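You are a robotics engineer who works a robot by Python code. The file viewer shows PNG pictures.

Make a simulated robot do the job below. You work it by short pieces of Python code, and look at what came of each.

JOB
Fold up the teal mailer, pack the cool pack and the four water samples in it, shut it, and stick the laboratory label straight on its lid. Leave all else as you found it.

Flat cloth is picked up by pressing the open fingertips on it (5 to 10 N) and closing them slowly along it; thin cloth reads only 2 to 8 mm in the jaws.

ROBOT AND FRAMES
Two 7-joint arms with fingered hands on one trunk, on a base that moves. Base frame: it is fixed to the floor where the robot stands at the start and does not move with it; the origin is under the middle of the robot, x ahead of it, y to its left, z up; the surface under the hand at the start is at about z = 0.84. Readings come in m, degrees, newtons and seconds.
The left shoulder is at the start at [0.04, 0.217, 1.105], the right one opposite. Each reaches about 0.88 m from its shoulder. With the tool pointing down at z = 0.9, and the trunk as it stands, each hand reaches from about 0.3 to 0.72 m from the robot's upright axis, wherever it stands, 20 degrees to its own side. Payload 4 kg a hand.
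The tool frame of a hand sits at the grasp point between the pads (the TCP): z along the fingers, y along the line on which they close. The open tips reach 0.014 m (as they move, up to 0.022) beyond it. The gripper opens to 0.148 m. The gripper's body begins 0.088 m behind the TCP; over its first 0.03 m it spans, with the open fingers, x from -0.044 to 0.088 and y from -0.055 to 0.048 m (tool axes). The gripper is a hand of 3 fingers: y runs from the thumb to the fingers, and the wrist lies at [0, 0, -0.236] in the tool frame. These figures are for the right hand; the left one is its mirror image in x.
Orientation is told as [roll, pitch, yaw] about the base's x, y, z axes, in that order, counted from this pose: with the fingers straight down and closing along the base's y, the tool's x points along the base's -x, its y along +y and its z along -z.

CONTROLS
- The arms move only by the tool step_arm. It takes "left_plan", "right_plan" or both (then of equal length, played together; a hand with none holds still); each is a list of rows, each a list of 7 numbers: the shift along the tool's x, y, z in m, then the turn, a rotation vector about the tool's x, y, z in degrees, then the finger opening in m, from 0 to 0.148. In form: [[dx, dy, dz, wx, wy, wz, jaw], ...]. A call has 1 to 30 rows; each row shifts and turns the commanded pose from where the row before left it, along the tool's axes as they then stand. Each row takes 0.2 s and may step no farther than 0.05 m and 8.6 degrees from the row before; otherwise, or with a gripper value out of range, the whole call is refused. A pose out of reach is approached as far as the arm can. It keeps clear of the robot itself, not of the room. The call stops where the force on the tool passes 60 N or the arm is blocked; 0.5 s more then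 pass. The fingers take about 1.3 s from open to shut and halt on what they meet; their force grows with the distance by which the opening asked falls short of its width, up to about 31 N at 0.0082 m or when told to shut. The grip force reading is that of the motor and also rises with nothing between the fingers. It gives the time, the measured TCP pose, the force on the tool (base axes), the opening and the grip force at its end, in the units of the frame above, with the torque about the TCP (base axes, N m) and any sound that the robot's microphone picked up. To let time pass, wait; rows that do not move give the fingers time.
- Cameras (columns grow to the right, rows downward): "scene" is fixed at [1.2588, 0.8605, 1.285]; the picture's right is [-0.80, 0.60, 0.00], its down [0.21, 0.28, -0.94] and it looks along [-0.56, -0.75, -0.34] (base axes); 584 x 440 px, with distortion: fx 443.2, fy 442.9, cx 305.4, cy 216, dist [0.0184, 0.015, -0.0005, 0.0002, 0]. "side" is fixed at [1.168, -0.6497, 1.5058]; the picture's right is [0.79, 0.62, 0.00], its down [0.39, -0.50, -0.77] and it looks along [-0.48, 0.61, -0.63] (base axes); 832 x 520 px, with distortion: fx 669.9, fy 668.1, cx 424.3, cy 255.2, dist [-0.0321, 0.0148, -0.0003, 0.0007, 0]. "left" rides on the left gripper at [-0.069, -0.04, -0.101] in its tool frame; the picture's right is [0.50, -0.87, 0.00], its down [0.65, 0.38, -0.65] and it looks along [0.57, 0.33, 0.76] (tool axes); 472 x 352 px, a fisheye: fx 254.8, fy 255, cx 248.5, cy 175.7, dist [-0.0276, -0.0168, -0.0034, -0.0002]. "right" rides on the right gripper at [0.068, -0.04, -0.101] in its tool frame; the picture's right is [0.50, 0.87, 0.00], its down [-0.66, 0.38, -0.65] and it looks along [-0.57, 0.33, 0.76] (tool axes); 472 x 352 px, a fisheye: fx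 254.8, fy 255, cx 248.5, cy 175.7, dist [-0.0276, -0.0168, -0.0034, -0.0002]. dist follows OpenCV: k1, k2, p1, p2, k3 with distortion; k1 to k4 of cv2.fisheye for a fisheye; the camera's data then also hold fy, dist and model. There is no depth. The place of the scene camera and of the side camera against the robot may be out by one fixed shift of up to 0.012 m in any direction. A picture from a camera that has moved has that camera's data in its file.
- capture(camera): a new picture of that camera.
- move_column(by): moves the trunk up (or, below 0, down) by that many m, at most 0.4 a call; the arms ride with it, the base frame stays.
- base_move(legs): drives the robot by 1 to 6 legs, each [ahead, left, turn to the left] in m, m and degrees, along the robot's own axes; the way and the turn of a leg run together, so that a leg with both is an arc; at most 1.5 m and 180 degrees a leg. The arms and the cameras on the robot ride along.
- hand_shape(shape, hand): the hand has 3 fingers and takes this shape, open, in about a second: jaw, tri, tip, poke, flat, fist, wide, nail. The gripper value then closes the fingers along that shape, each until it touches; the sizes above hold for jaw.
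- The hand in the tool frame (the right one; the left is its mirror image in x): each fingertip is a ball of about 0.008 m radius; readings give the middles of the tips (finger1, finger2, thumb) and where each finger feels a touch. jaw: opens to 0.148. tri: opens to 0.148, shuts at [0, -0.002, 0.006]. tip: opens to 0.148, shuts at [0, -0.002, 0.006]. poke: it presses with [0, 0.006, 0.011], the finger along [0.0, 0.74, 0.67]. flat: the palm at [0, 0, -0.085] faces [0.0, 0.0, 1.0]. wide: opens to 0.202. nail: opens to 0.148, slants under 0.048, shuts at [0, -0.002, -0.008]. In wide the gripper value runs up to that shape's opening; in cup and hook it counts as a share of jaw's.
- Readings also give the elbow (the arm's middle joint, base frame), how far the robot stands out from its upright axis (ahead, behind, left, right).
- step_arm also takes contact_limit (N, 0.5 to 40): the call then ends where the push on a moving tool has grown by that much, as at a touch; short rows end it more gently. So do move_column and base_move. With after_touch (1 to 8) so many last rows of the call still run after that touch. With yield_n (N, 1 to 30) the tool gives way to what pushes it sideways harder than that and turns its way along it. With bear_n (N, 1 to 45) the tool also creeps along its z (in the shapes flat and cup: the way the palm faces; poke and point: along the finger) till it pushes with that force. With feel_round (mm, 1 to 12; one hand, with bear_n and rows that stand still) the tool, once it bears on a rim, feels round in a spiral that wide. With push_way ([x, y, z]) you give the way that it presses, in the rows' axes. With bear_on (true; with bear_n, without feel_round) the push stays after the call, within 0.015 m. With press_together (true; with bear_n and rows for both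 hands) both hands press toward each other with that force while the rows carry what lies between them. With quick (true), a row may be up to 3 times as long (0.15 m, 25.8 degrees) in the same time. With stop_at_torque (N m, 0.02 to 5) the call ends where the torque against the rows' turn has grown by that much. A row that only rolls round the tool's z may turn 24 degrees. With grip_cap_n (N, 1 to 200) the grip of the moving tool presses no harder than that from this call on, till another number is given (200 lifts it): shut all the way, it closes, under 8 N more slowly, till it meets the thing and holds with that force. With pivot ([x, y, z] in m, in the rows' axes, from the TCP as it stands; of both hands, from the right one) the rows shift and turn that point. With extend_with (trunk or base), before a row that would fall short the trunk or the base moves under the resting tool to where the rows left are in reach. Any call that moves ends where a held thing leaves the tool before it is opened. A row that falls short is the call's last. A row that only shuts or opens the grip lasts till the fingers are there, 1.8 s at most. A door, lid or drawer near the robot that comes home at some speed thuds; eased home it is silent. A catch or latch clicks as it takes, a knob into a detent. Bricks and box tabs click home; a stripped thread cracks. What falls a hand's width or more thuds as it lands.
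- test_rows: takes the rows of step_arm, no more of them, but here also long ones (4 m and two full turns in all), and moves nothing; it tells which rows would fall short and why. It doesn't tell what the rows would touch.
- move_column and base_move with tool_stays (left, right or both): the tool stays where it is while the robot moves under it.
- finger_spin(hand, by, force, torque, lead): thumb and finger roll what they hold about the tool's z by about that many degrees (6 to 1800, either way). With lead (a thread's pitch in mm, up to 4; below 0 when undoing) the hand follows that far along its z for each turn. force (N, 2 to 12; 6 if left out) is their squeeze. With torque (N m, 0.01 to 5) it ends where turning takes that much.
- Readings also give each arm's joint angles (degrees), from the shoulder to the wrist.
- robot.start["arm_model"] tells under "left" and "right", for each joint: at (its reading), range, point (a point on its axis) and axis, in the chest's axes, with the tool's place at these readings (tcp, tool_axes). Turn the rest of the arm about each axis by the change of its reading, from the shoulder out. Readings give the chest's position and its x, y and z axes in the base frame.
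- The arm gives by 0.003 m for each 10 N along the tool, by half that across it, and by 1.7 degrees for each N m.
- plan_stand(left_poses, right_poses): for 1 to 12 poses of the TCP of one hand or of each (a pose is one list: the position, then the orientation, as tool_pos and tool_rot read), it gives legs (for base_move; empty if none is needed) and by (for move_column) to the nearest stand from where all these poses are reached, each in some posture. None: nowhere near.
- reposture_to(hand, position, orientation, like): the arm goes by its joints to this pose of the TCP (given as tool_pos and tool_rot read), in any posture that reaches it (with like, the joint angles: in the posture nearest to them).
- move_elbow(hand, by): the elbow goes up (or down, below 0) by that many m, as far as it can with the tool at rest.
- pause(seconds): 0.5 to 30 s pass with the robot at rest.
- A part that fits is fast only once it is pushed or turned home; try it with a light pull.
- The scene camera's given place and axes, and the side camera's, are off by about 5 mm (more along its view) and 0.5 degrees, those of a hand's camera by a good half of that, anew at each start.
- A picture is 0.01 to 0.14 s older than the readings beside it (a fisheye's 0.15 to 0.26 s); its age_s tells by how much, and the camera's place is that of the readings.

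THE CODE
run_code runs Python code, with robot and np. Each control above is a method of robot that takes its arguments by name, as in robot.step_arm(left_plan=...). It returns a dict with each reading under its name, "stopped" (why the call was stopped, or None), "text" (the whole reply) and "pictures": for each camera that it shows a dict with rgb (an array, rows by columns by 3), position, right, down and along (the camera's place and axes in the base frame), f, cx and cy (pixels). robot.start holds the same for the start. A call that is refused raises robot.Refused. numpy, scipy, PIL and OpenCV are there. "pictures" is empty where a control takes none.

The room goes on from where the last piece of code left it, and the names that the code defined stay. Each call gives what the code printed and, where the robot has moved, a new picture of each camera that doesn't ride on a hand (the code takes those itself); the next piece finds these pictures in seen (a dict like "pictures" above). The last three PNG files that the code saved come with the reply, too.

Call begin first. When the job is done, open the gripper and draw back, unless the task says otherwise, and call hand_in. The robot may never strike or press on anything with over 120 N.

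Request:
begin()

```text
The code runs in /workdir/runs/start0.
clock: 0.0
left_tool_pos: [0.5654, 0.1462, 1.0442]
left_tool_rot: [0.1, 0.1, 0.0]
left_contact_force: [0.1, 1.0, -0.3]
left_moment: [0.01, -0.03, -0.02]
left_gripper_width: 0.1476
left_gripper_force: 0.0
left_shape: jaw
left_fingertips: [[-0.0708, 0.0403, 0.006], [0.0705, 0.0417, 0.0052], [0.0001, -0.0823, 0.0059]]
left_joint angles: [114.3, 23.6, -100.2, 73.4, -108.8, 118.3, -81.0]
left_elbow: [0.3607, 0.3364, 1.2451]
right_tool_pos: [0.4285, -0.2636, 1.0595]
right_tool_rot: [0.0, -0.1, 0.0]
right_contact_force: [0.1, -0.1, -0.3]
right_moment: [0.03, -0.01, 0.02]
right_gripper_width: 0.148
right_gripper_force: 0.0
right_shape: jaw
right_fingertips: [[0.0705, 0.0409, 0.0059], [-0.0715, 0.0406, 0.0057], [0.0008, -0.0817, 0.0061]]
right_joint angles: [112.4, 50.7, -83.8, 108.4, -120.0, 136.5, 100.3]
right_elbow: [0.2718, -0.4805, 1.2051]
trunk travel left (down, up): [-0.275, 0.231]
robot x, y, heading: [-0.0023, -0.0038, 0.1]
stands out: [0.66, 0.276, 0.409, 0.55]
chest position: [0.0061, -0.0002, 1.104]
chest axes: [[1.0, 0.0, -0.0047], [0.0, 1.0, 0.0007], [0.0047, -0.0007, 1.0]]
at 0 s; pictures: scene, side
```

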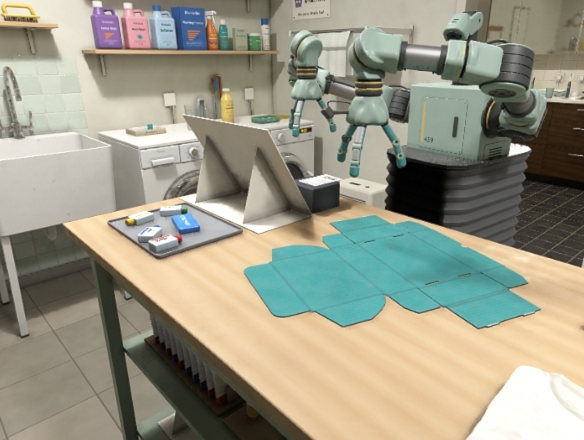

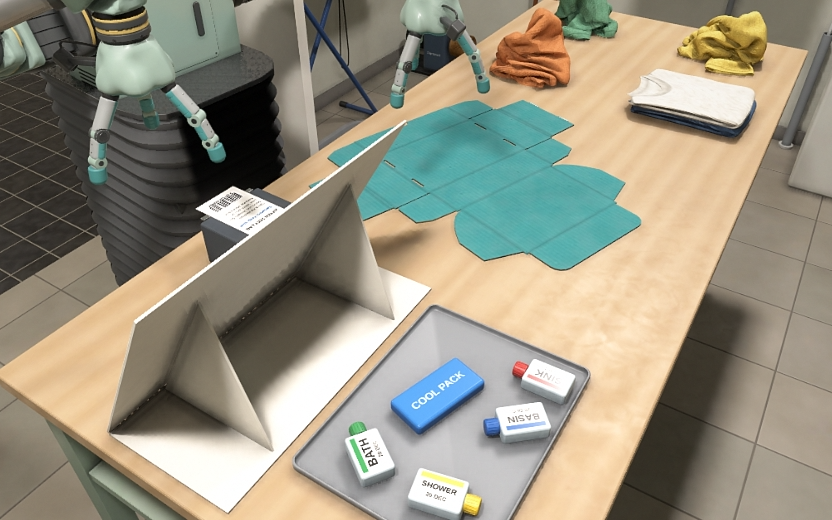

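```python
from PIL import Image
import cv2, json
print(robot.start.keys())
print(robot.start["arm_model"])
def cap(c, name=None, scale=2):
    r = robot.capture(camera=c)
    p = r["pictures"][c]
    im = Image.fromarray(p["rgb"])
    if scale!=1: im = im.resize((int(im.width*scale), int(im.height*scale)), Image.LANCZOS)
    im.save(name or f"{c}.png")
    return p
pl = cap("left"); pr = cap("right")
print({k:v for k,v in pl.items() if k!='rgb'})
print({k:v for k,v in pr.items() if k!='rgb'})
print({k:v for k,v in robot.start['pictures']['side'].items() if k!='rgb'})
```

```text
dict_keys(['stopped', 'text', 'clock', 'left_tool_pos', 'left_tool_rot', 'left_contact_force', 'left_moment', 'left_gripper_width', 'left_gripper_force', 'left_shape', 'left_fingertips', 'left_joint angles', 'left_elbow', 'right_tool_pos', 'right_tool_rot', 'right_contact_force', 'right_moment', 'right_gripper_width', 'right_gripper_force', 'right_shape', 'right_fingertips', 'right_joint angles', 'right_elbow', 'trunk travel left (down, up)', 'robot x, y, heading', 'stands out', 'chest position', 'chest axes', 'pictures', 'arm_model'])
{'left': {'at': [114.27, 23.63, -100.21, 73.38, -108.84, 118.32, -81.01], 'range': [[-66.0, 170.0], [-23.0, 147.0], [-147.0, 147.0], [2.0, 144.0], [-164.0, 164.0], [-164.0, 164.0], [-172.0, 172.0]], 'point': [[0.0348, 0.1472, 0.0009], [0.0348, 0.2173, 0.0008], [0.1262, 0.2613, 0.0425], [0.3522, 0.3367, 0.1398], [0.4306, 0.2894, 0.1606], [0.5538, 0.1478, 0.1817], [0.5543, 0.1478, 0.1267]], 'axis': [[0.0, -1.0, 0.0007], [-0.4152, 0.0006, 0.9097], [-0.8335, -0.401, -0.3801], [0.344, 0.1617, -0.9249], [-0.6527, 0.7494, -0.1118], [0.1306, 0.8558, 0.5005], [-0.0085, 0.0009, 1.0]], 'slides': [False, False, False, False, False, False, False], 'tcp': [0.5558, 0.1476, -0.0539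], 'tool_axes': [[-1.0, -0.0006, -0.0085], [-0.0006, 1.0, -0.0009], [0.0085, -0.0009, -1.0]]}, 'right': {'at': [112.38, 50.69, -83.85, 108.43, -120.01, 136.54, 100.29], 'range': [[-66.0, 170.0], [-23.0, 147.0], [-147.0, 147.0], [2.0, 144.0], [-164.0, 164.0], [-164.0, 164.0], [-172.0, 172.0]], 'point': [[0.0348, -0.1456, 0.0011], [0.0348, -0.2158, 0.0011], [0.0989, -0.3005, 0.0279], [0.2685, -0.4794, 0.1023], [0.3315, -0.4206, 0.1394], [0.4164, -0.2615, 0.1955], [0.4169, -0.2615, 0.1405]], 'axis': [[0.0, -1.0, 0.0007], [0.385, -0.0006, -0.9229], [0.5847, -0.7736, 0.2444], [-0.4593, -0.0673, 0.8857], [0.4496, 0.8424, 0.2971], [-0.1507, 0.8514, -0.5024], [0.0087, -0.001, -1.0]], 'slides': [False, False, False, False, False, False, False], 'tcp': [0.4185, -0.2617, -0.0401], 'tool_axes': [[-1.0, -0.0004, -0.0087], [-0.0004, 1.0, -0.001], [0.0087, -0.001, -1.0]]}}
{'position': array([0.6341, 0.1072, 1.1441]), 'right': array([-4.996e-01, -8.662e-01,  1.000e-04]), 'down': array([-0.6549,  0.3778,  0.6545]), 'along': array([-0.5669,  0.3269, -0.7561]), 'f': 254.8, 'cx': 248.5, 'cy': 175.7, 'fy': 255.0, 'dist': array([-0.0276, -0.0168, -0.0034, -0.0002]), 'model': 'fisheye', 'age_s': 0.186}
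{'position': array([ 0.3612, -0.3036,  1.1603]), 'right': array([-0.5022,  0.8647,  0.0017]), 'down': array([0.6545, 0.3788, 0.6543]), 'along': array([ 0.5651,  0.3297, -0.7563]), 'f': 254.8, 'cx': 248.5, 'cy': 175.7, 'fy': 255.0, 'dist': array([-0.0276, -0.0168, -0.0034, -0.0002]), 'model': 'fisheye', 'age_s': 0.191}
{'position': array([ 1.168 , -0.6497,  1.5058]), 'right': array([0.7884, 0.6152, 0.    ]), 'down': array([ 0.3889, -0.4983, -0.7749]), 'along': array([-0.4767,  0.6109, -0.6321]), 'f': 669.9, 'cx': 424.3, 'cy': 255.2, 'fy': 668.1, 'dist': array([-0.0321,  0.0148, -0.0003,  0.0007,  0.    ]), 'model': 'radial', 'age_s': 0.075}
at 0 s; pictures: left.png, right.png
```

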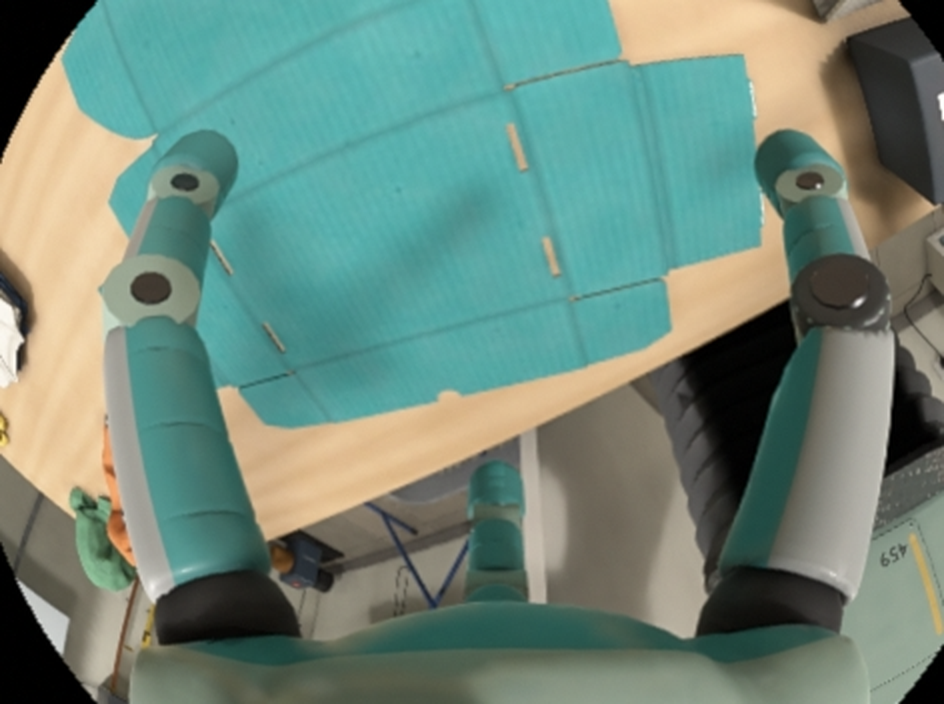

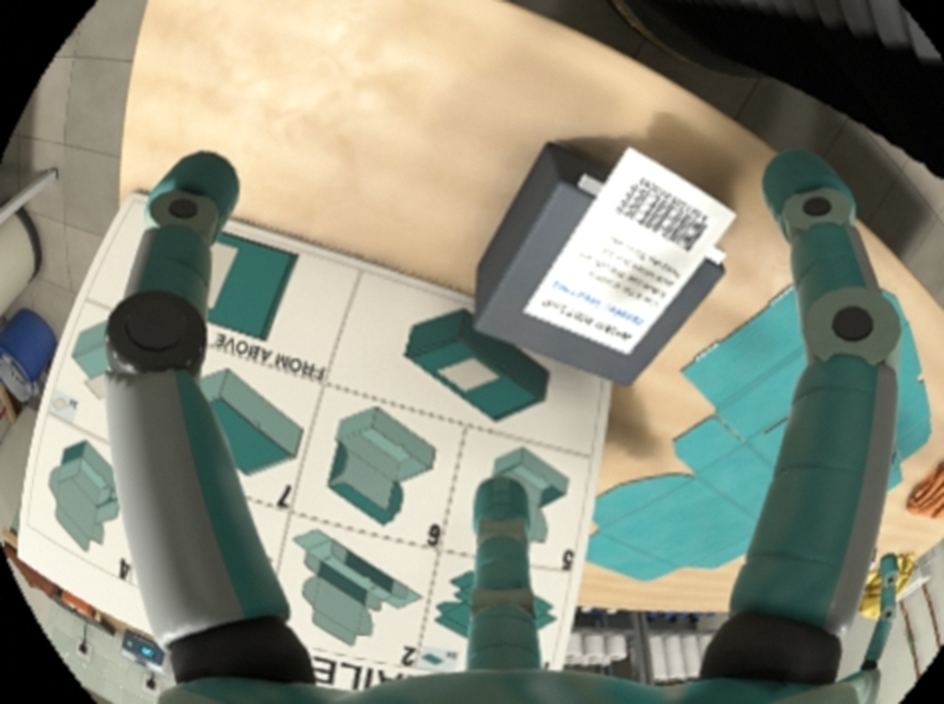

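```python
lib = r'''
import numpy as np, cv2
from PIL import Image, ImageDraw
from scipy.spatial.transform import Rotation as Rot
R0 = np.diag([-1.,1.,-1.])
def rpy2R(rpy): return Rot.from_euler('xyz', rpy, degrees=True).as_matrix() @ R0
def R2rpy(R): return Rot.from_matrix(R @ R0.T).as_euler('xyz', degrees=True)
def camR(p): return np.stack([p['right'],p['down'],p['along']],1)
def Kof(p): return np.array([[p['f'],0,p['cx']],[0,p.get('fy',p['f']),p['cy']],[0,0,1.]])
def project(p, P):
    P=np.atleast_2d(np.array(P,float)); X=(P-p['position'])@camR(p)
    d=np.array(p['dist'],float)
    if p['model']=='fisheye':
        r=np.hypot(X[:,0],X[:,1])+1e-12; th=np.arctan2(r,X[:,2])
        td=th*(1+d[0]*th**2+d[1]*th**4+d[2]*th**6+d[3]*th**8)
        td=np.where(th>1.45,10,td)
        x=X[:,0]/r*td; y=X[:,1]/r*td
    else:
        z=np.maximum(X[:,2],1e-3)
        a=X[:,0]/z; b=X[:,1]/z; r2=np.minimum(a*a+b*b,4)
        k=1+d[0]*r2+d[1]*r2**2+d[4]*r2**3
        x=a*k+2*d[2]*a*b+d[3]*(r2+2*a*a); y=b*k+d[2]*(r2+2*b*b)+2*d[3]*a*b
    return np.stack([x*p['f']+p['cx'], y*p.get('fy',p['f'])+p['cy']],1)
def ray(p, uv):
    uv=np.atleast_2d(np.array(uv,float)); d=np.array(p['dist'],float)
    if p['model']=='fisheye':
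        x=(uv[:,0]-p['cx'])/p['f']; y=(uv[:,1]-p['cy'])/p['fy']; td=np.hypot(x,y)+1e-12; th=td.copy()
        for i in range(30): th=td/(1+d[0]*th**2+d[1]*th**4+d[2]*th**6+d[3]*th**8)
        v=np.stack([x/td*np.sin(th),y/td*np.sin(th),np.cos(th)],1)
    else:
        n=cv2.undistortPoints(uv.reshape(-1,1,2),Kof(p),d).reshape(-1,2)
        v=np.c_[n,np.ones(len(n))]; v/=np.linalg.norm(v,axis=1)[:,None]
    return v@camR(p).T
def onz(p, uv, z):
    v=ray(p,uv); t=(z-p['position'][2])/v[:,2]
    return p['position']+v*t[:,None]
def tri(*obs):
    A=np.zeros((3,3)); b=np.zeros(3)
    for p,uv in obs:
        v=ray(p,uv)[0]; M=np.eye(3)-np.outer(v,v); A+=M; b+=M@p['position']
    X=np.linalg.solve(A,b)
    return X,[float(np.linalg.norm(project(p,X)[0]-uv)) for p,uv in obs]
def plane_view(p, o, ex, ey, w, h, res):
    # o: top-left point; ex: picture right; ey: picture down
    u,v=np.meshgrid(np.arange(int(w/res)),np.arange(int(h/res)))
    P=np.array(o)+u[...,None]*res*np.array(ex)+v[...,None]*res*np.array(ey)
    uv=project(p,P.reshape(-1,3)).reshape(u.shape+(2,)).astype(np.float32)
    return cv2.remap(p['rgb'],uv[...,0],uv[...,1],cv2.INTER_CUBIC)
def topview(p, z, x0,x1,y0,y1,res=0.001,name=None,grid=0.05):
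    # up = +x, left = +y
    im=plane_view(p,[x1,y1,z],[0,-1,0],[-1,0,0],y1-y0,x1-x0,res)
    im=Image.fromarray(im); 
    if grid:
        d=ImageDraw.Draw(im,'RGBA')
        for x in np.arange(np.ceil(x0/grid)*grid,x1,grid):
            d.line([(0,(x1-x)/res),(im.width,(x1-x)/res)],fill=(255,0,0,70)); d.text((2,(x1-x)/res),"%.2f"%x,fill=(255,0,0,255))
        for y in np.arange(np.ceil(y0/grid)*grid,y1,grid):
            d.line([((y1-y)/res,0),((y1-y)/res,im.height)],fill=(255,0,0,70)); d.text(((y1-y)/res+2,2),"%.2f"%y,fill=(255,0,0,255))
    if name: im.save(name)
    return im
def crop(p, box, s=4, name='crop.png', pts=None):
    im=Image.fromarray(p['rgb']).crop(box); im=im.resize((int(im.width*s),int(im.height*s)),Image.BICUBIC)
    if pts is not None:
        d=ImageDraw.Draw(im)
        for u,v in project(p,pts):
            a=(u+.5-box[0])*s; b=(v+.5-box[1])*s; d.ellipse([a-3,b-3,a+3,b+3],outline=(255,0,0))
    if name: im.save(name)
    return im
'''
open('lib.py','w').write(lib); exec(lib)
np.set_printoptions(precision=4, suppress=True, linewidth=150)
S0=robot.start['pictures']
topview(S0['side'],0.84,0.3,1.1,-0.7,0.55,0.001,'a.png')
topview(S0['scene'],0.84,0.3,1.1,-0.7,0.55,0.001,'b.png')
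topview(pl,0.84,0.3,0.9,-0.2,0.55,0.00075,'c.png')
```

```text
at 0 s; pictures: a.png, b.png, c.png
```

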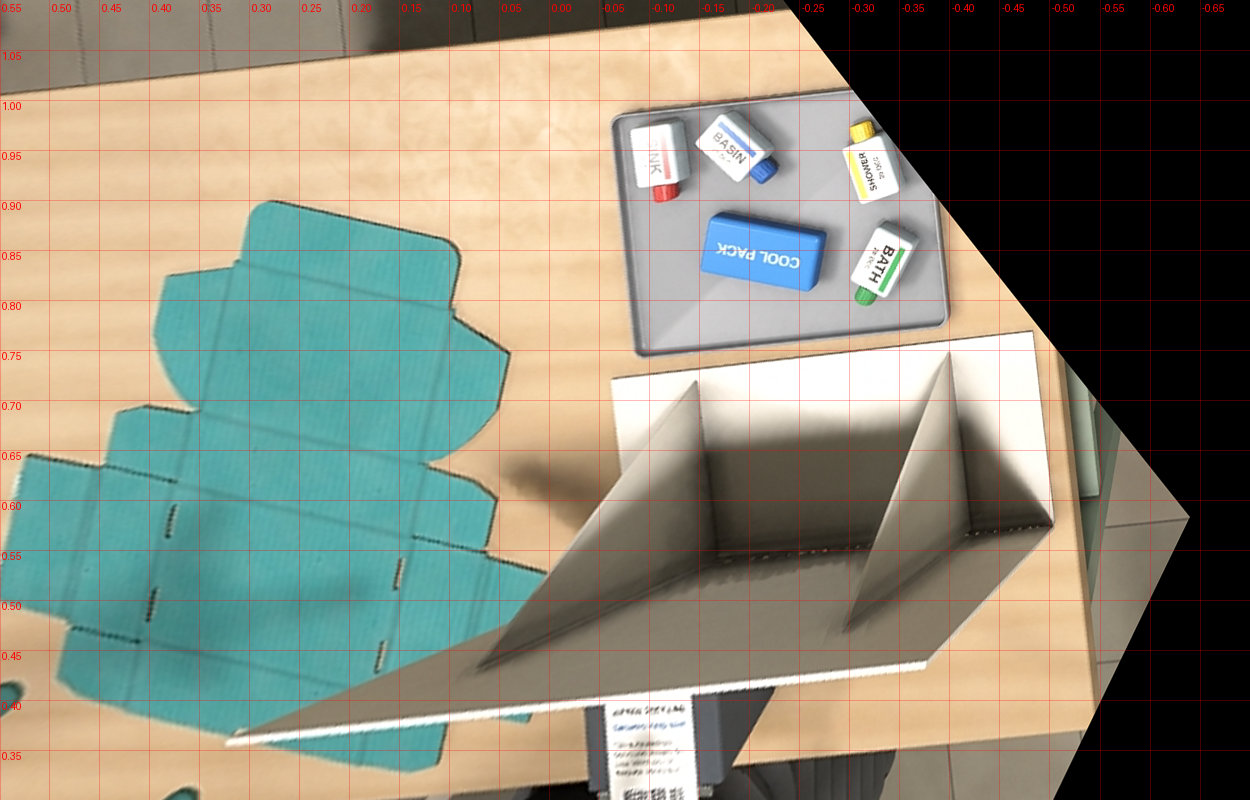

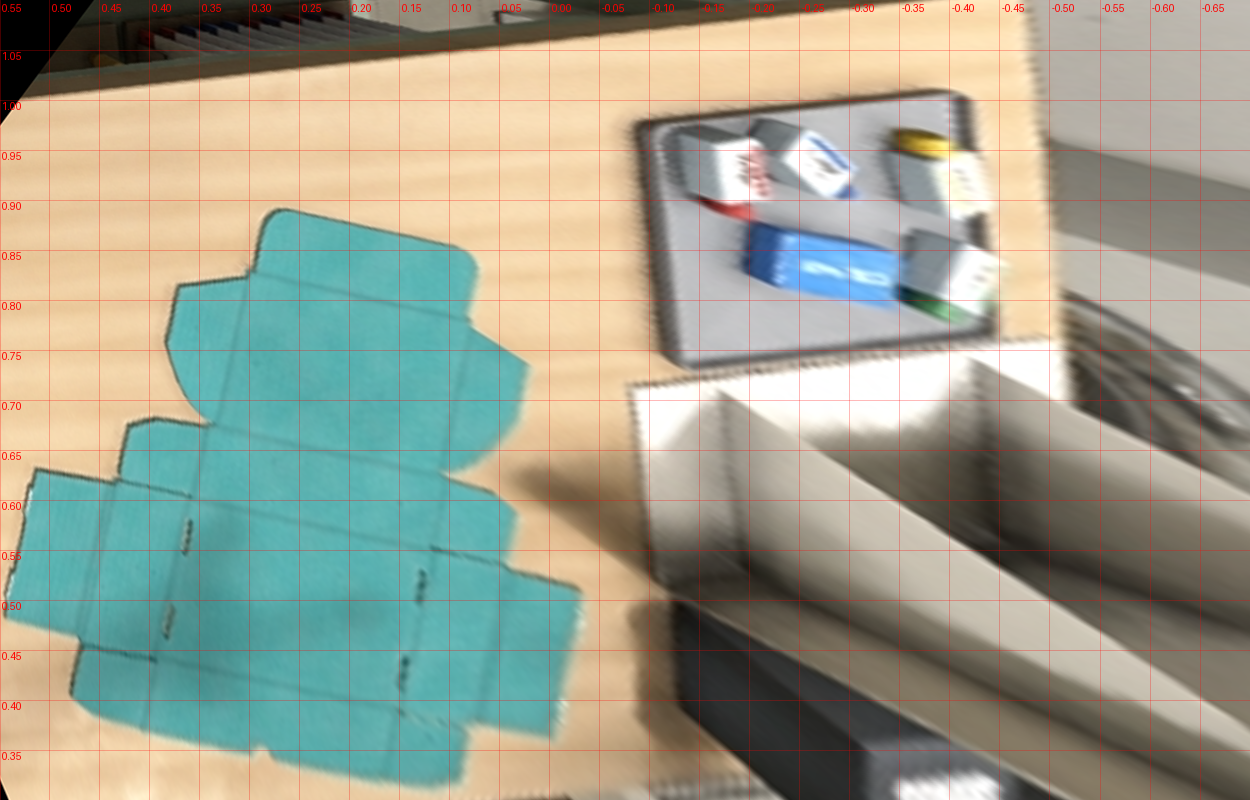

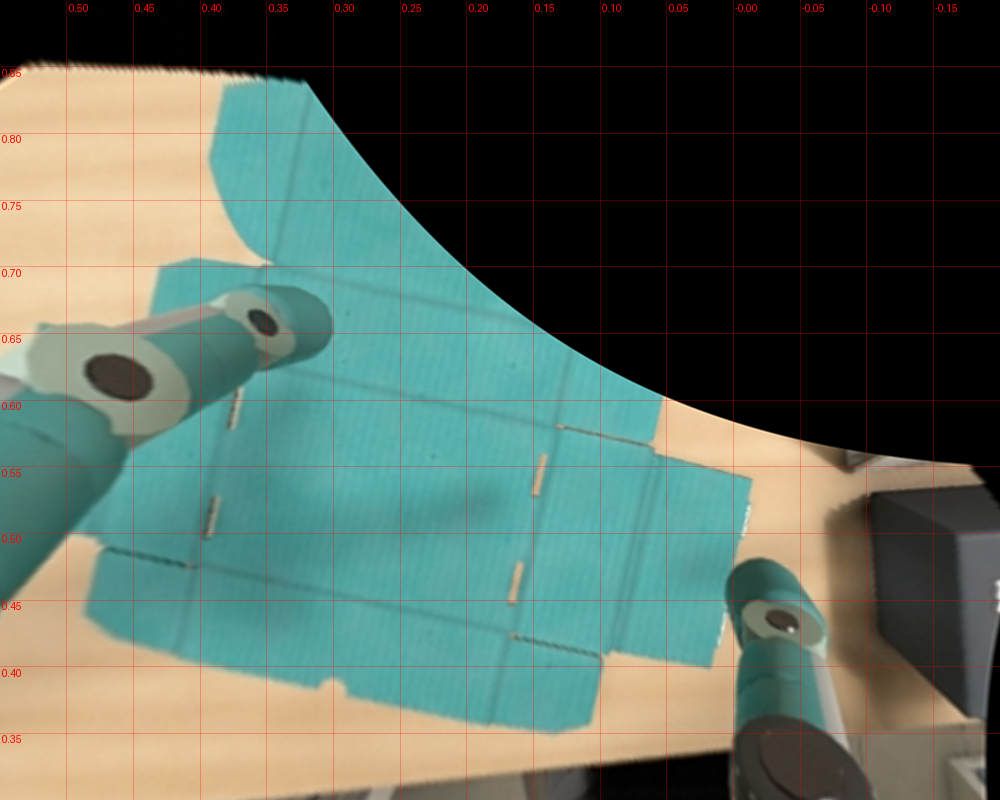

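```python
sd,sc=S0['side'],S0['scene']
print(tri((sd,(405,122)),(sc,(268,130))))
print(tri((sd,(135,322)),(sc,(183,115))))
print(tri((sd,(430,288)),(sc,(258,233))))
lib2 = r'''
ST={}
def upd(r):
    for k,v in r.items():
        if k not in ('pictures','text'): ST[k]=v
    return r
def pose(h): return np.array(ST[h+'_tool_pos'],float), rpy2R(ST[h+'_tool_rot'])
def show(r=None,hs=('left','right')):
    if r is not None and r.get('stopped'): print('STOPPED:',r['stopped'])
    if r is not None:
        for k in r:
            if 'sound' in k or 'heard' in k or 'touch' in k or 'feel' in k: print('  ',k,r[k])
    for h in hs:
        print(h,'pos',ST[h+'_tool_pos'],'rot',ST[h+'_tool_rot'],'F',ST[h+'_contact_force'],'w',ST[h+'_gripper_width'],'g',ST[h+'_gripper_force'])
def rows_between(p0,Ra,p1,Rb,j0,j1,n):
    rv=Rot.from_matrix(Ra.T@Rb).as_rotvec(); rows=[]; R=Ra.copy()
    for i in range(n):
        d=R.T@((p1-p0)/n)
        rows.append([*map(float,d),*map(float,np.degrees(rv/n)),float(j0+(j1-j0)*(i+1)/n)])
        R=R@Rot.from_rotvec(rv/n).as_matrix()
    return rows
def nrows(p0,Ra,p1,Rb,step,ang):
    a=np.degrees(Rot.from_matrix(Ra.T@Rb).magnitude())
    return max(1,int(np.ceil(np.linalg.norm(p1-p0)/step)),int(np.ceil(a/ang)))
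JAW={'left':0.148,'right':0.148}
'''
open('lib2.py','w').write(lib2); exec(lib2); upd(robot.start); show()
print(robot.start['text'])
import inspect
print([m for m in dir(robot) if not m.startswith('_')])
```

```text
(array([ 0.6824, -0.0681,  1.1074]), [2.1468454896532903, 1.1004024197336526])
(array([ 0.7281, -0.4844,  1.1058]), [0.2967378919318492, 0.08682266449086871])
(array([ 0.7226, -0.0668,  0.8469]), [1.1718857660184103, 0.6670703592174233])
left pos [0.5654, 0.1462, 1.0442] rot [0.1, 0.1, 0.0] F [0.1, 1.0, -0.3] w 0.1476 g 0.0
right pos [0.4285, -0.2636, 1.0595] rot [0.0, -0.1, 0.0] F [0.1, -0.1, -0.3] w 0.148 g 0.0
clock: 0.0
left_tool_pos: [0.5654, 0.1462, 1.0442]
left_tool_rot: [0.1, 0.1, 0.0]
left_contact_force: [0.1, 1.0, -0.3]
left_moment: [0.01, -0.03, -0.02]
left_gripper_width: 0.1476
left_gripper_force: 0.0
left_shape: jaw
left_fingertips: [[-0.0708, 0.0403, 0.006], [0.0705, 0.0417, 0.0052], [0.0001, -0.0823, 0.0059]]
left_joint angles: [114.3, 23.6, -100.2, 73.4, -108.8, 118.3, -81.0]
left_elbow: [0.3607, 0.3364, 1.2451]
right_tool_pos: [0.4285, -0.2636, 1.0595]
right_tool_rot: [0.0, -0.1, 0.0]
right_contact_force: [0.1, -0.1, -0.3]
right_moment: [0.03, -0.01, 0.02]
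right_gripper_width: 0.148
right_gripper_force: 0.0
right_shape: jaw
right_fingertips: [[0.0705, 0.0409, 0.0059], [-0.0715, 0.0406, 0.0057], [0.0008, -0.0817, 0.0061]]
right_joint angles: [112.4, 50.7, -83.8, 108.4, -120.0, 136.5, 100.3]
right_elbow: [0.2718, -0.4805, 1.2051]
trunk travel left (down, up): [-0.275, 0.231]
robot x, y, heading: [-0.0023, -0.0038, 0.1]
stands out: [0.66, 0.276, 0.409, 0.55]
chest position: [0.0061, -0.0002, 1.104]
chest axes: [[1.0, 0.0, -0.0047], [0.0, 1.0, 0.0007], [0.0047, -0.0007, 1.0]]
['Refused', 'start']
at 0 s; pictures: none, as the robot has not moved
```

```python
lib3 = r'''
def toR(R):
    R=np.array(R,float)
    return rpy2R(R) if R.shape==(3,) else R
def build(h, wps, ns, start=None):
    p,R=start if start is not None else pose(h); j=JAW[h]; rows=[]
    for (p1,R1,j1),n in zip(wps,ns):
        rows+=rows_between(p,R,p1,R1,j,j1,n); p,R,j=p1,R1,j1
    return rows
def norm_wps(h,wps,start=None):
    p,R=start if start is not None else pose(h); j=JAW[h]; out=[]
    for w in wps:
        w=list(w)+[None]*(3-len(w))
        p=p if w[0] is None else np.array(w[0],float); R=R if w[1] is None else toR(w[1]); j=j if w[2] is None else w[2]
        out.append((p,R,j))
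    return out
def plan(L=None,Rr=None,step=0.03,ang=7,starts={}):
    W={h:norm_wps(h,w,starts.get(h)) for h,w in (('left',L),('right',Rr)) if w is not None}
    N=len(next(iter(W.values()))); ns=[1]*N
    for h,w in W.items():
        p,R=starts.get(h) or pose(h)
        for i,(p1,R1,j1) in enumerate(w):
            ns[i]=max(ns[i],nrows(p,R,p1,R1,step,ang)); p,R=p1,R1
    return {h:build(h,w,ns,starts.get(h)) for h,w in W.items()}
def play(P,verbose=True,**kw):
    n=len(next(iter(P.values()))); k=int(np.ceil(n/30)); sz=int(np.ceil(n/k))
    for i in range(0,n,sz):
        r=upd(robot.step_arm(**{h+'_plan':rows[i:i+sz] for h,rows in P.items()},**kw))
        for h,rows in P.items(): JAW[h]=rows[i:i+sz][-1][6]
        if r['stopped']: break
        for key in r:
            if 'sound' in key and r[key] and i+sz<n: print('  ',key,r[key])
    if verbose: show(r,tuple(P))
    return r
def path(h,wps,step=0.03,ang=7,start=None,**kw):
    P=plan(wps if h=='left' else None, wps if h=='right' else None,step,ang,{h:start} if start else {})
    return play(P,**kw)
def go(h,p=None,R=None,j=None,step=0.03,ang=7,**kw): return path(h,[(p,R,j)],step,ang,**kw)
def rel(h,d,j=None,step=0.03,**kw): return go(h,pose(h)[0]+np.array(d),None,j,step,**kw)
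def both(L,Rr,step=0.03,ang=7,**kw): return play(plan(L,Rr,step,ang),**kw)
def test(h,wps,step=0.2,ang=30):
    P=plan(wps if h=='left' else None, wps if h=='right' else None,step,ang)
    r=robot.test_rows(**{h+'_plan':P[h]}); print(h,'test:',r['text']); return r
def jaw(h,j,**kw):
    r=upd(robot.step_arm(**{h+'_plan':[[0,0,0,0,0,0,j]]},**kw)); JAW[h]=j; show(r,(h,)); return r
def shape(h,s):
    r=upd(robot.hand_shape(shape=s,hand=h)); JAW[h]=0.202 if s=='wide' else 0.148; return r
def tips(h):
    p,R=pose(h); return p+np.array(ST[h+'_fingertips'])@R.T
def cap(c,name=None,scale=2):
    r=robot.capture(camera=c); p=r['pictures'][c]
    if name is not False:
        im=Image.fromarray(p['rgb']); im=im.resize((int(im.width*scale),int(im.height*scale)),Image.LANCZOS); im.save(name or c+'.png')
    return p
'''
open('lib3.py','w').write(lib3); exec(lib3)
Rt=Rot.from_euler('y',-30,degrees=True).as_matrix()@rpy2R([0,0,-25])
print(R2rpy(Rt))
pt=np.array([0.46,-0.27,1.09])
print('cam',pt+Rt@[0.068,-0.04,-0.101], Rt@[-0.57,0.33,0.76])
test('right',[(pt,Rt)])
r=go('right',pt,Rt)
print(r['text'])
pe=cap('right')
```

```text
[ 13.7122 -26.9462 -28.3001]
cam [ 0.3415 -0.2775  1.1382] [ 0.9482  0.0582 -0.3301]
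right test: every row is in reach
right fingertips at the last pose, as now bent (base frame): [[0.421, -0.202, 1.062], [0.532, -0.262, 1.126], [0.432, -0.343, 1.068]]
right pos [0.4584, -0.2698, 1.0889] rot [13.4, -26.8, -28.0] F [0.2, 0.2, 0.5] w 0.148 g 0.0
clock: 2.5
left_tool_pos: [0.5655, 0.1462, 1.0441]
left_tool_rot: [0.2, 0.2, 0.0]
left_contact_force: [0.7, 0.1, -0.3]
left_moment: [0.03, -0.01, -0.01]
left_gripper_width: 0.1476
left_gripper_force: 0.0
left_shape: jaw
left_fingertips: [[-0.0708, 0.0403, 0.006], [0.0705, 0.0417, 0.0052], [0.0001, -0.0823, 0.0059]]
left_joint angles: [114.3, 23.6, -100.3, 73.2, -108.8, 118.4, -81.2]
left_elbow: [0.3583, 0.3364, 1.2422]
right_tool_pos: [0.4584, -0.2698, 1.0889]
right_tool_rot: [13.4, -26.8, -28.0]
right_contact_force: [0.2, 0.2, 0.5]
right_moment: [0.02, -0.01, 0.02]
right_gripper_width: 0.148
right_gripper_force: 0.0
right_shape: jaw
right_fingertips: [[0.0705, 0.0409, 0.0059], [-0.0715, 0.0406, 0.0057], [0.0008, -0.0817, 0.0061]]
right_joint angles: [107.9, 57.1, -70.3, 125.4, -134.8, 126.8, 137.1]
right_elbow: [0.249, -0.5081, 1.1827]
right joints allow a turn about the tool's z of: [60.0, -320.0]
trunk travel left (down, up): [-0.275, 0.231]
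robot x, y, heading: [-0.0023, -0.0038, 0.1]
stands out: [0.66, 0.276, 0.409, 0.579]
chest position: [0.0058, -0.0003, 1.104]
chest axes: [[1.0, 0.0, -0.0045], [0.0, 1.0, 0.0008], [0.0045, -0.0008, 1.0]]
at 3 s; pictures: scene, side, right.png
```

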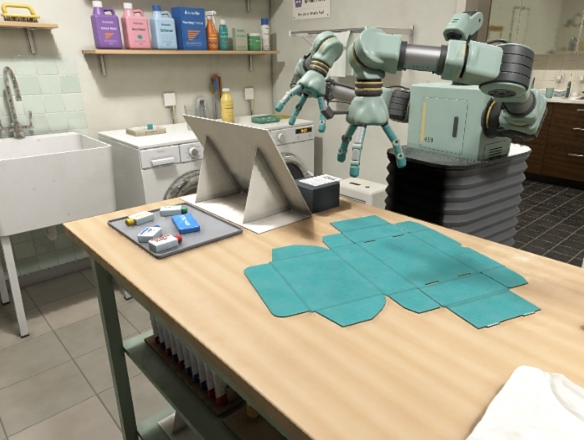

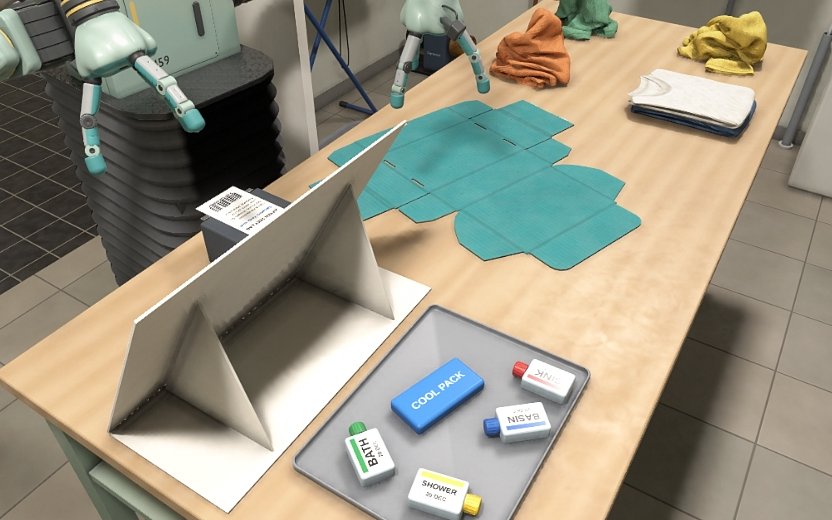

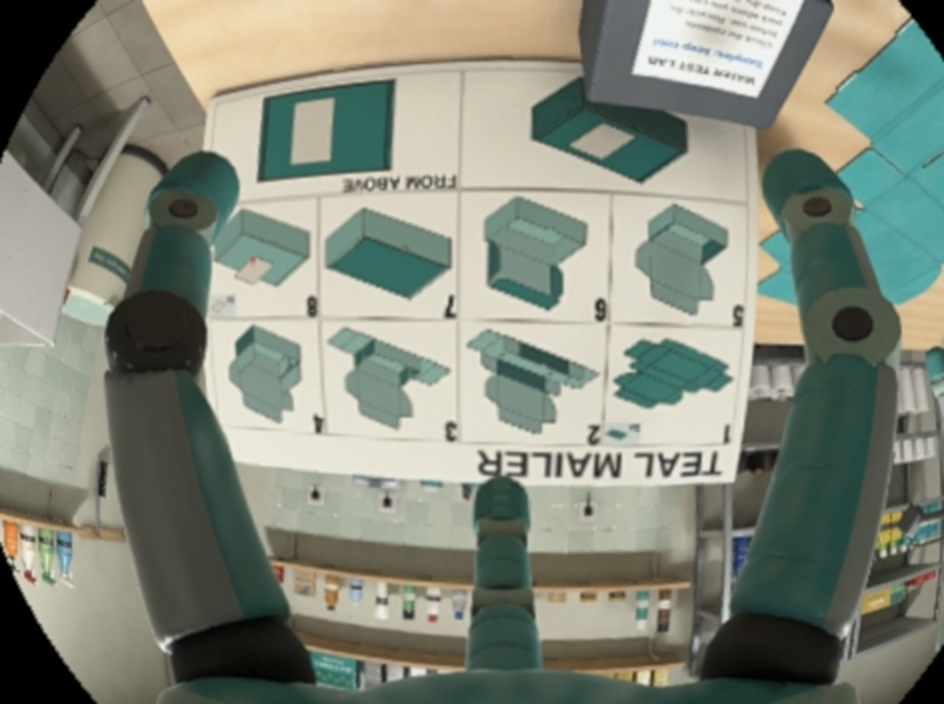

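```python
TL=np.array([0.6824,-0.0681,1.1074]); TR=np.array([0.7281,-0.4844,1.1058])
ex=(TR-TL); ex[2]=0; ex/=np.linalg.norm(ex)
BL=onz(pe,[(760/2,125/2)],0.847)[0]; BR=onz(pe,[(212/2,95/2)],0.847)[0]; print(BL,BR)
ey=BR-TR; ey-=ex*(ey@ex); print(np.linalg.norm(ey)); ey/=np.linalg.norm(ey); nE=np.cross(ey,ex); print(ex,ey,nE)
def sheet(p,u0,v0,w,h,res,name): Image.fromarray(plane_view(p,TL+ex*u0+ey*v0,ex,ey,w,h,res)).save(name)
sheet(pe,-0.02,-0.02,0.46,0.35,0.0004,'a.png')
def lookpose(h,target,dist,Rt,px=(248,150)):
    # pose of tool so that pixel px sees target at distance dist
    cp=np.array([0.068,-0.04,-0.101]) if h=='right' else np.array([-0.069,-0.04,-0.101])
    if h=='right': c={'right':np.array([.5,.866,0]),'down':np.array([-.655,.378,-.654]),'along':np.array([-.567,.327,.756])}
    else: c={'right':np.array([.5,-.866,0]),'down':np.array([.655,.378,-.654]),'along':np.array([.567,.327,.756])}
    c.update({k:pl[k] for k in ('f','fy','cx','cy','dist','model')})
    v=Rt@ray(c,px)[0]
    return np.array(target)-v*dist-Rt@cp
Rt=Rot.from_euler('y',-22,degrees=True).as_matrix()@rpy2R([0,0,-25])
tg=TL+ex*0.11+ey*0.11
pt=lookpose('right',tg,0.2,Rt); print(pt)
tp=pt+np.array(ST['right_fingertips'])@Rt.T; print(tp,(tp-TL)@nE)
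```

```text
[ 0.5781 -0.0605  0.847 ] [ 0.5902 -0.5019  0.847 ]
0.2937737287426935
[ 0.1091 -0.994   0.    ] [-0.4704 -0.0516 -0.881 ] [-0.8757 -0.0961  0.4732]
[ 0.5858 -0.1852  1.055 ]
[[ 0.5447 -0.1183  1.0321]
 [ 0.6639 -0.1786  1.0804]
 [ 0.5554 -0.2589  1.0362]] [0.0897 0.0141 0.0959]
at 3 s; pictures: a.png
```

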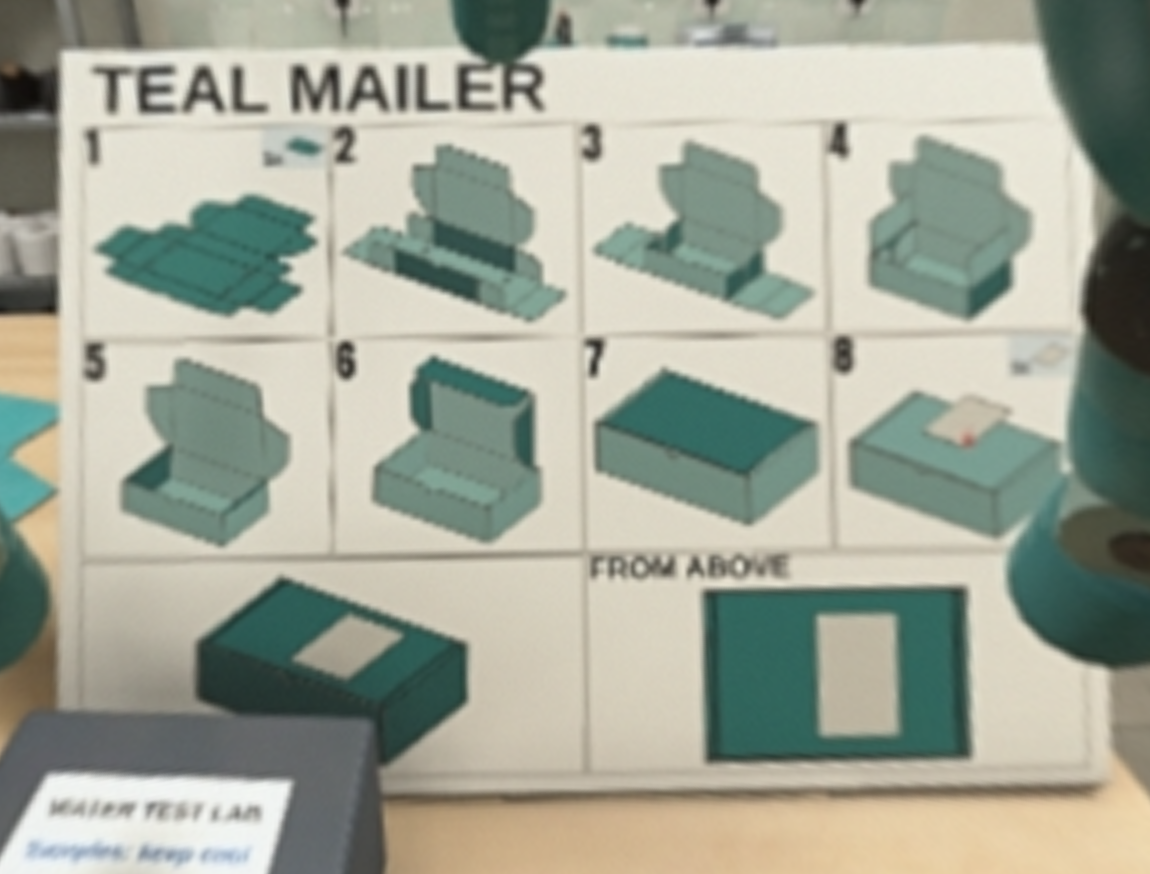

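```python
Rt=Rot.from_euler('y',-22,degrees=True).as_matrix()@rpy2R([0,0,-25])
E=[]
for i,(u,v) in enumerate([(0.12,0.11),(0.31,0.11),(0.31,0.21)]):
    tg=TL+ex*u+ey*v
    pt=lookpose('right',tg,0.225,Rt)
    tp=pt+np.array(ST['right_fingertips'])@Rt.T; print(pt,(tp-TL)@nE)
    r=go('right',pt,Rt)
    p=cap('right',False); E.append(p)
    sheet(p,u-0.13,v-0.1,0.26,0.2,0.00025,f'e{i}.png')
```

```text
[ 0.5659 -0.1963  1.0686] [0.1146 0.039  0.1208]
right pos [0.5672, -0.1951, 1.0685] rot [9.7, -19.7, -26.8] F [-0.5, 0.5, 0.0] w 0.148 g 0.1
[ 0.5866 -0.3852  1.0686] [0.1146 0.039  0.1208]
right pos [0.5849, -0.3858, 1.0706] rot [10.0, -19.8, -26.8] F [-0.3, -0.2, 0.4] w 0.148 g 0.0
[ 0.5396 -0.3904  0.9805] [0.1146 0.039  0.1208]
right pos [0.54, -0.3927, 0.9796] rot [9.5, -20.0, -26.8] F [0.1, 0.2, -0.5] w 0.148 g 0.0
at 7 s; pictures: scene, side, e0.png, e1.png, e2.png
```

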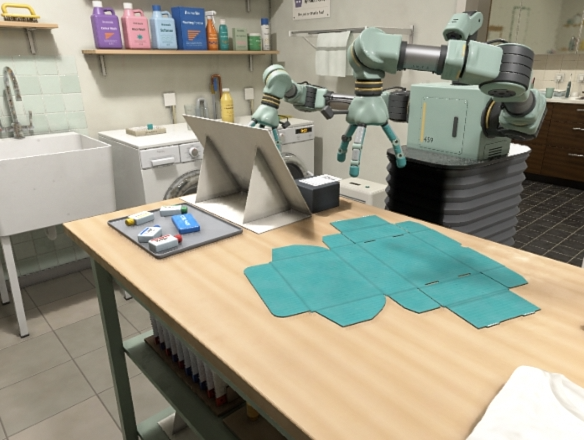

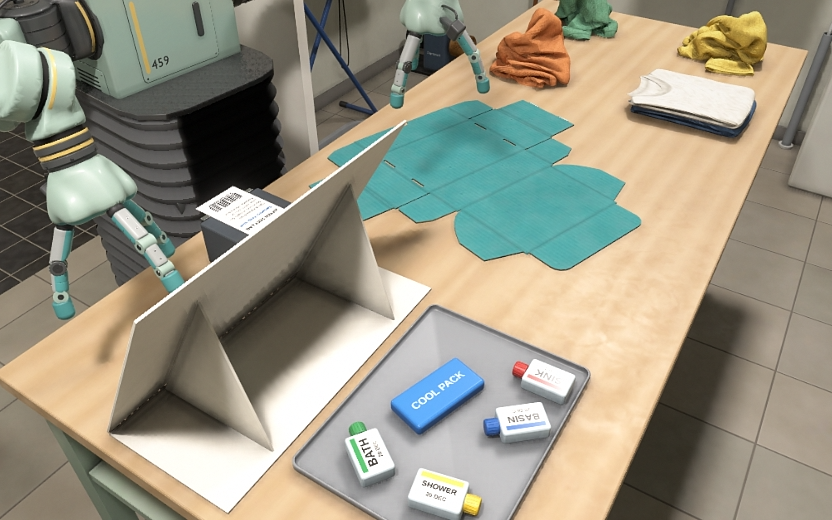

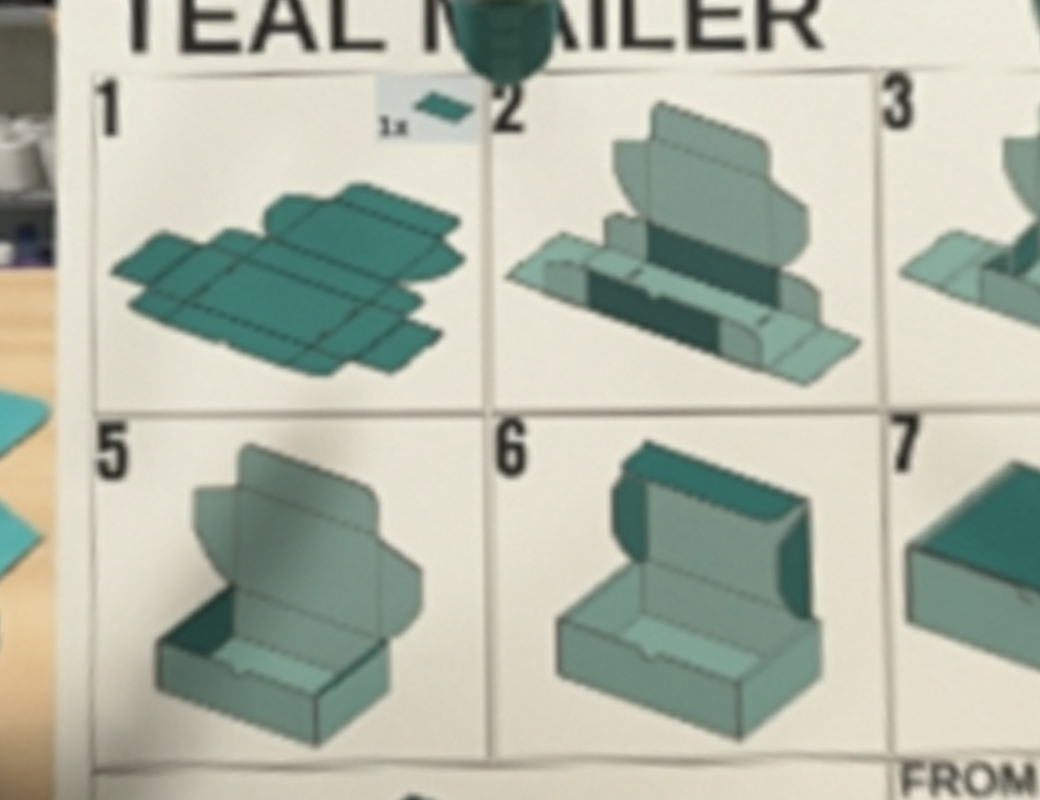

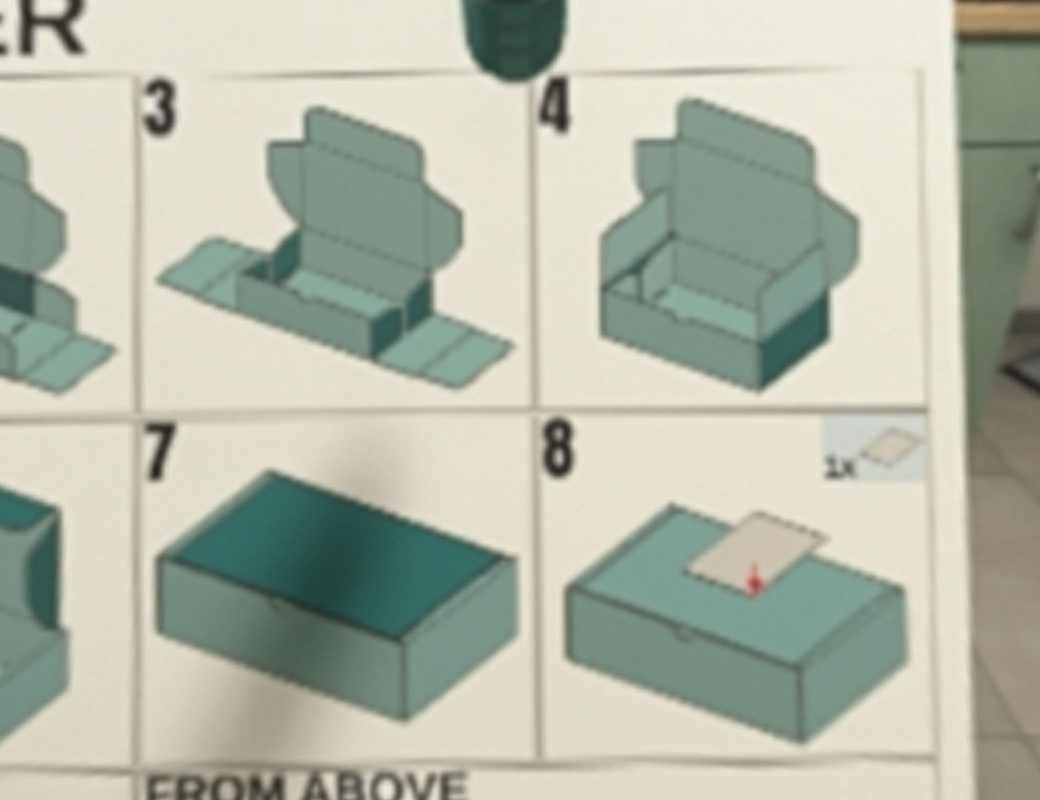

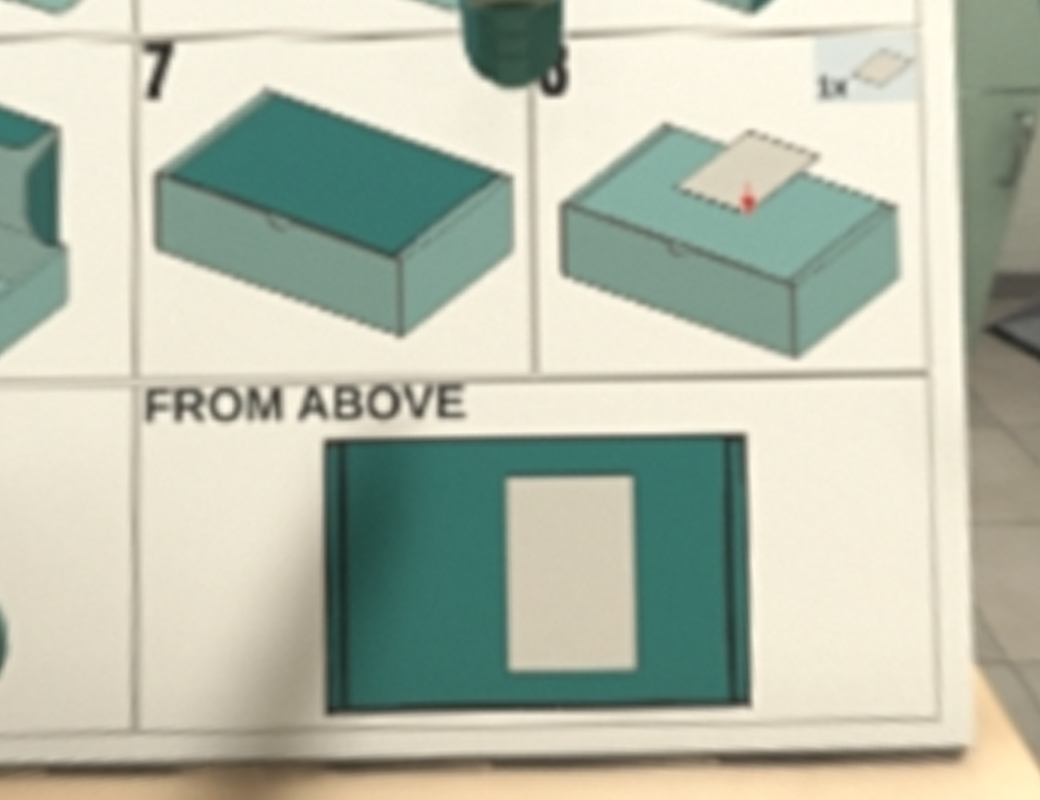

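```python
r=path('right',[([0.50,-0.39,1.06],None),([0.36,-0.30,1.06],[0,0,0])])
D1=cap('right','d1.png')
LP=[]
for pt,rp in [([0.55,0.30,1.10],[0,0,0]),([0.70,0.25,1.08],[0,0,0])]:
    r=go('left',pt,rp); LP.append(cap('left',False))
topview(LP[0],0.846,0.3,0.95,-0.05,0.6,0.00065,'a.png')
topview(LP[1],0.846,0.3,0.95,-0.05,0.6,0.00065,'b.png')
```

```text
right pos [0.3584, -0.2993, 1.0608] rot [-0.1, 0.0, 0.0] F [-0.2, 1.0, -1.0] w 0.148 g 0.0
left pos [0.5485, 0.2995, 1.1004] rot [0.0, 0.1, 0.0] F [-0.2, 0.4, 0.1] w 0.1476 g 0.1
left pos [0.6513, 0.2663, 1.0876] rot [-0.3, -0.7, 0.2] F [-0.1, 0.3, 0.5] w 0.1476 g 0.0
at 14 s; pictures: scene, side, d1.png, a.png, b.png
```

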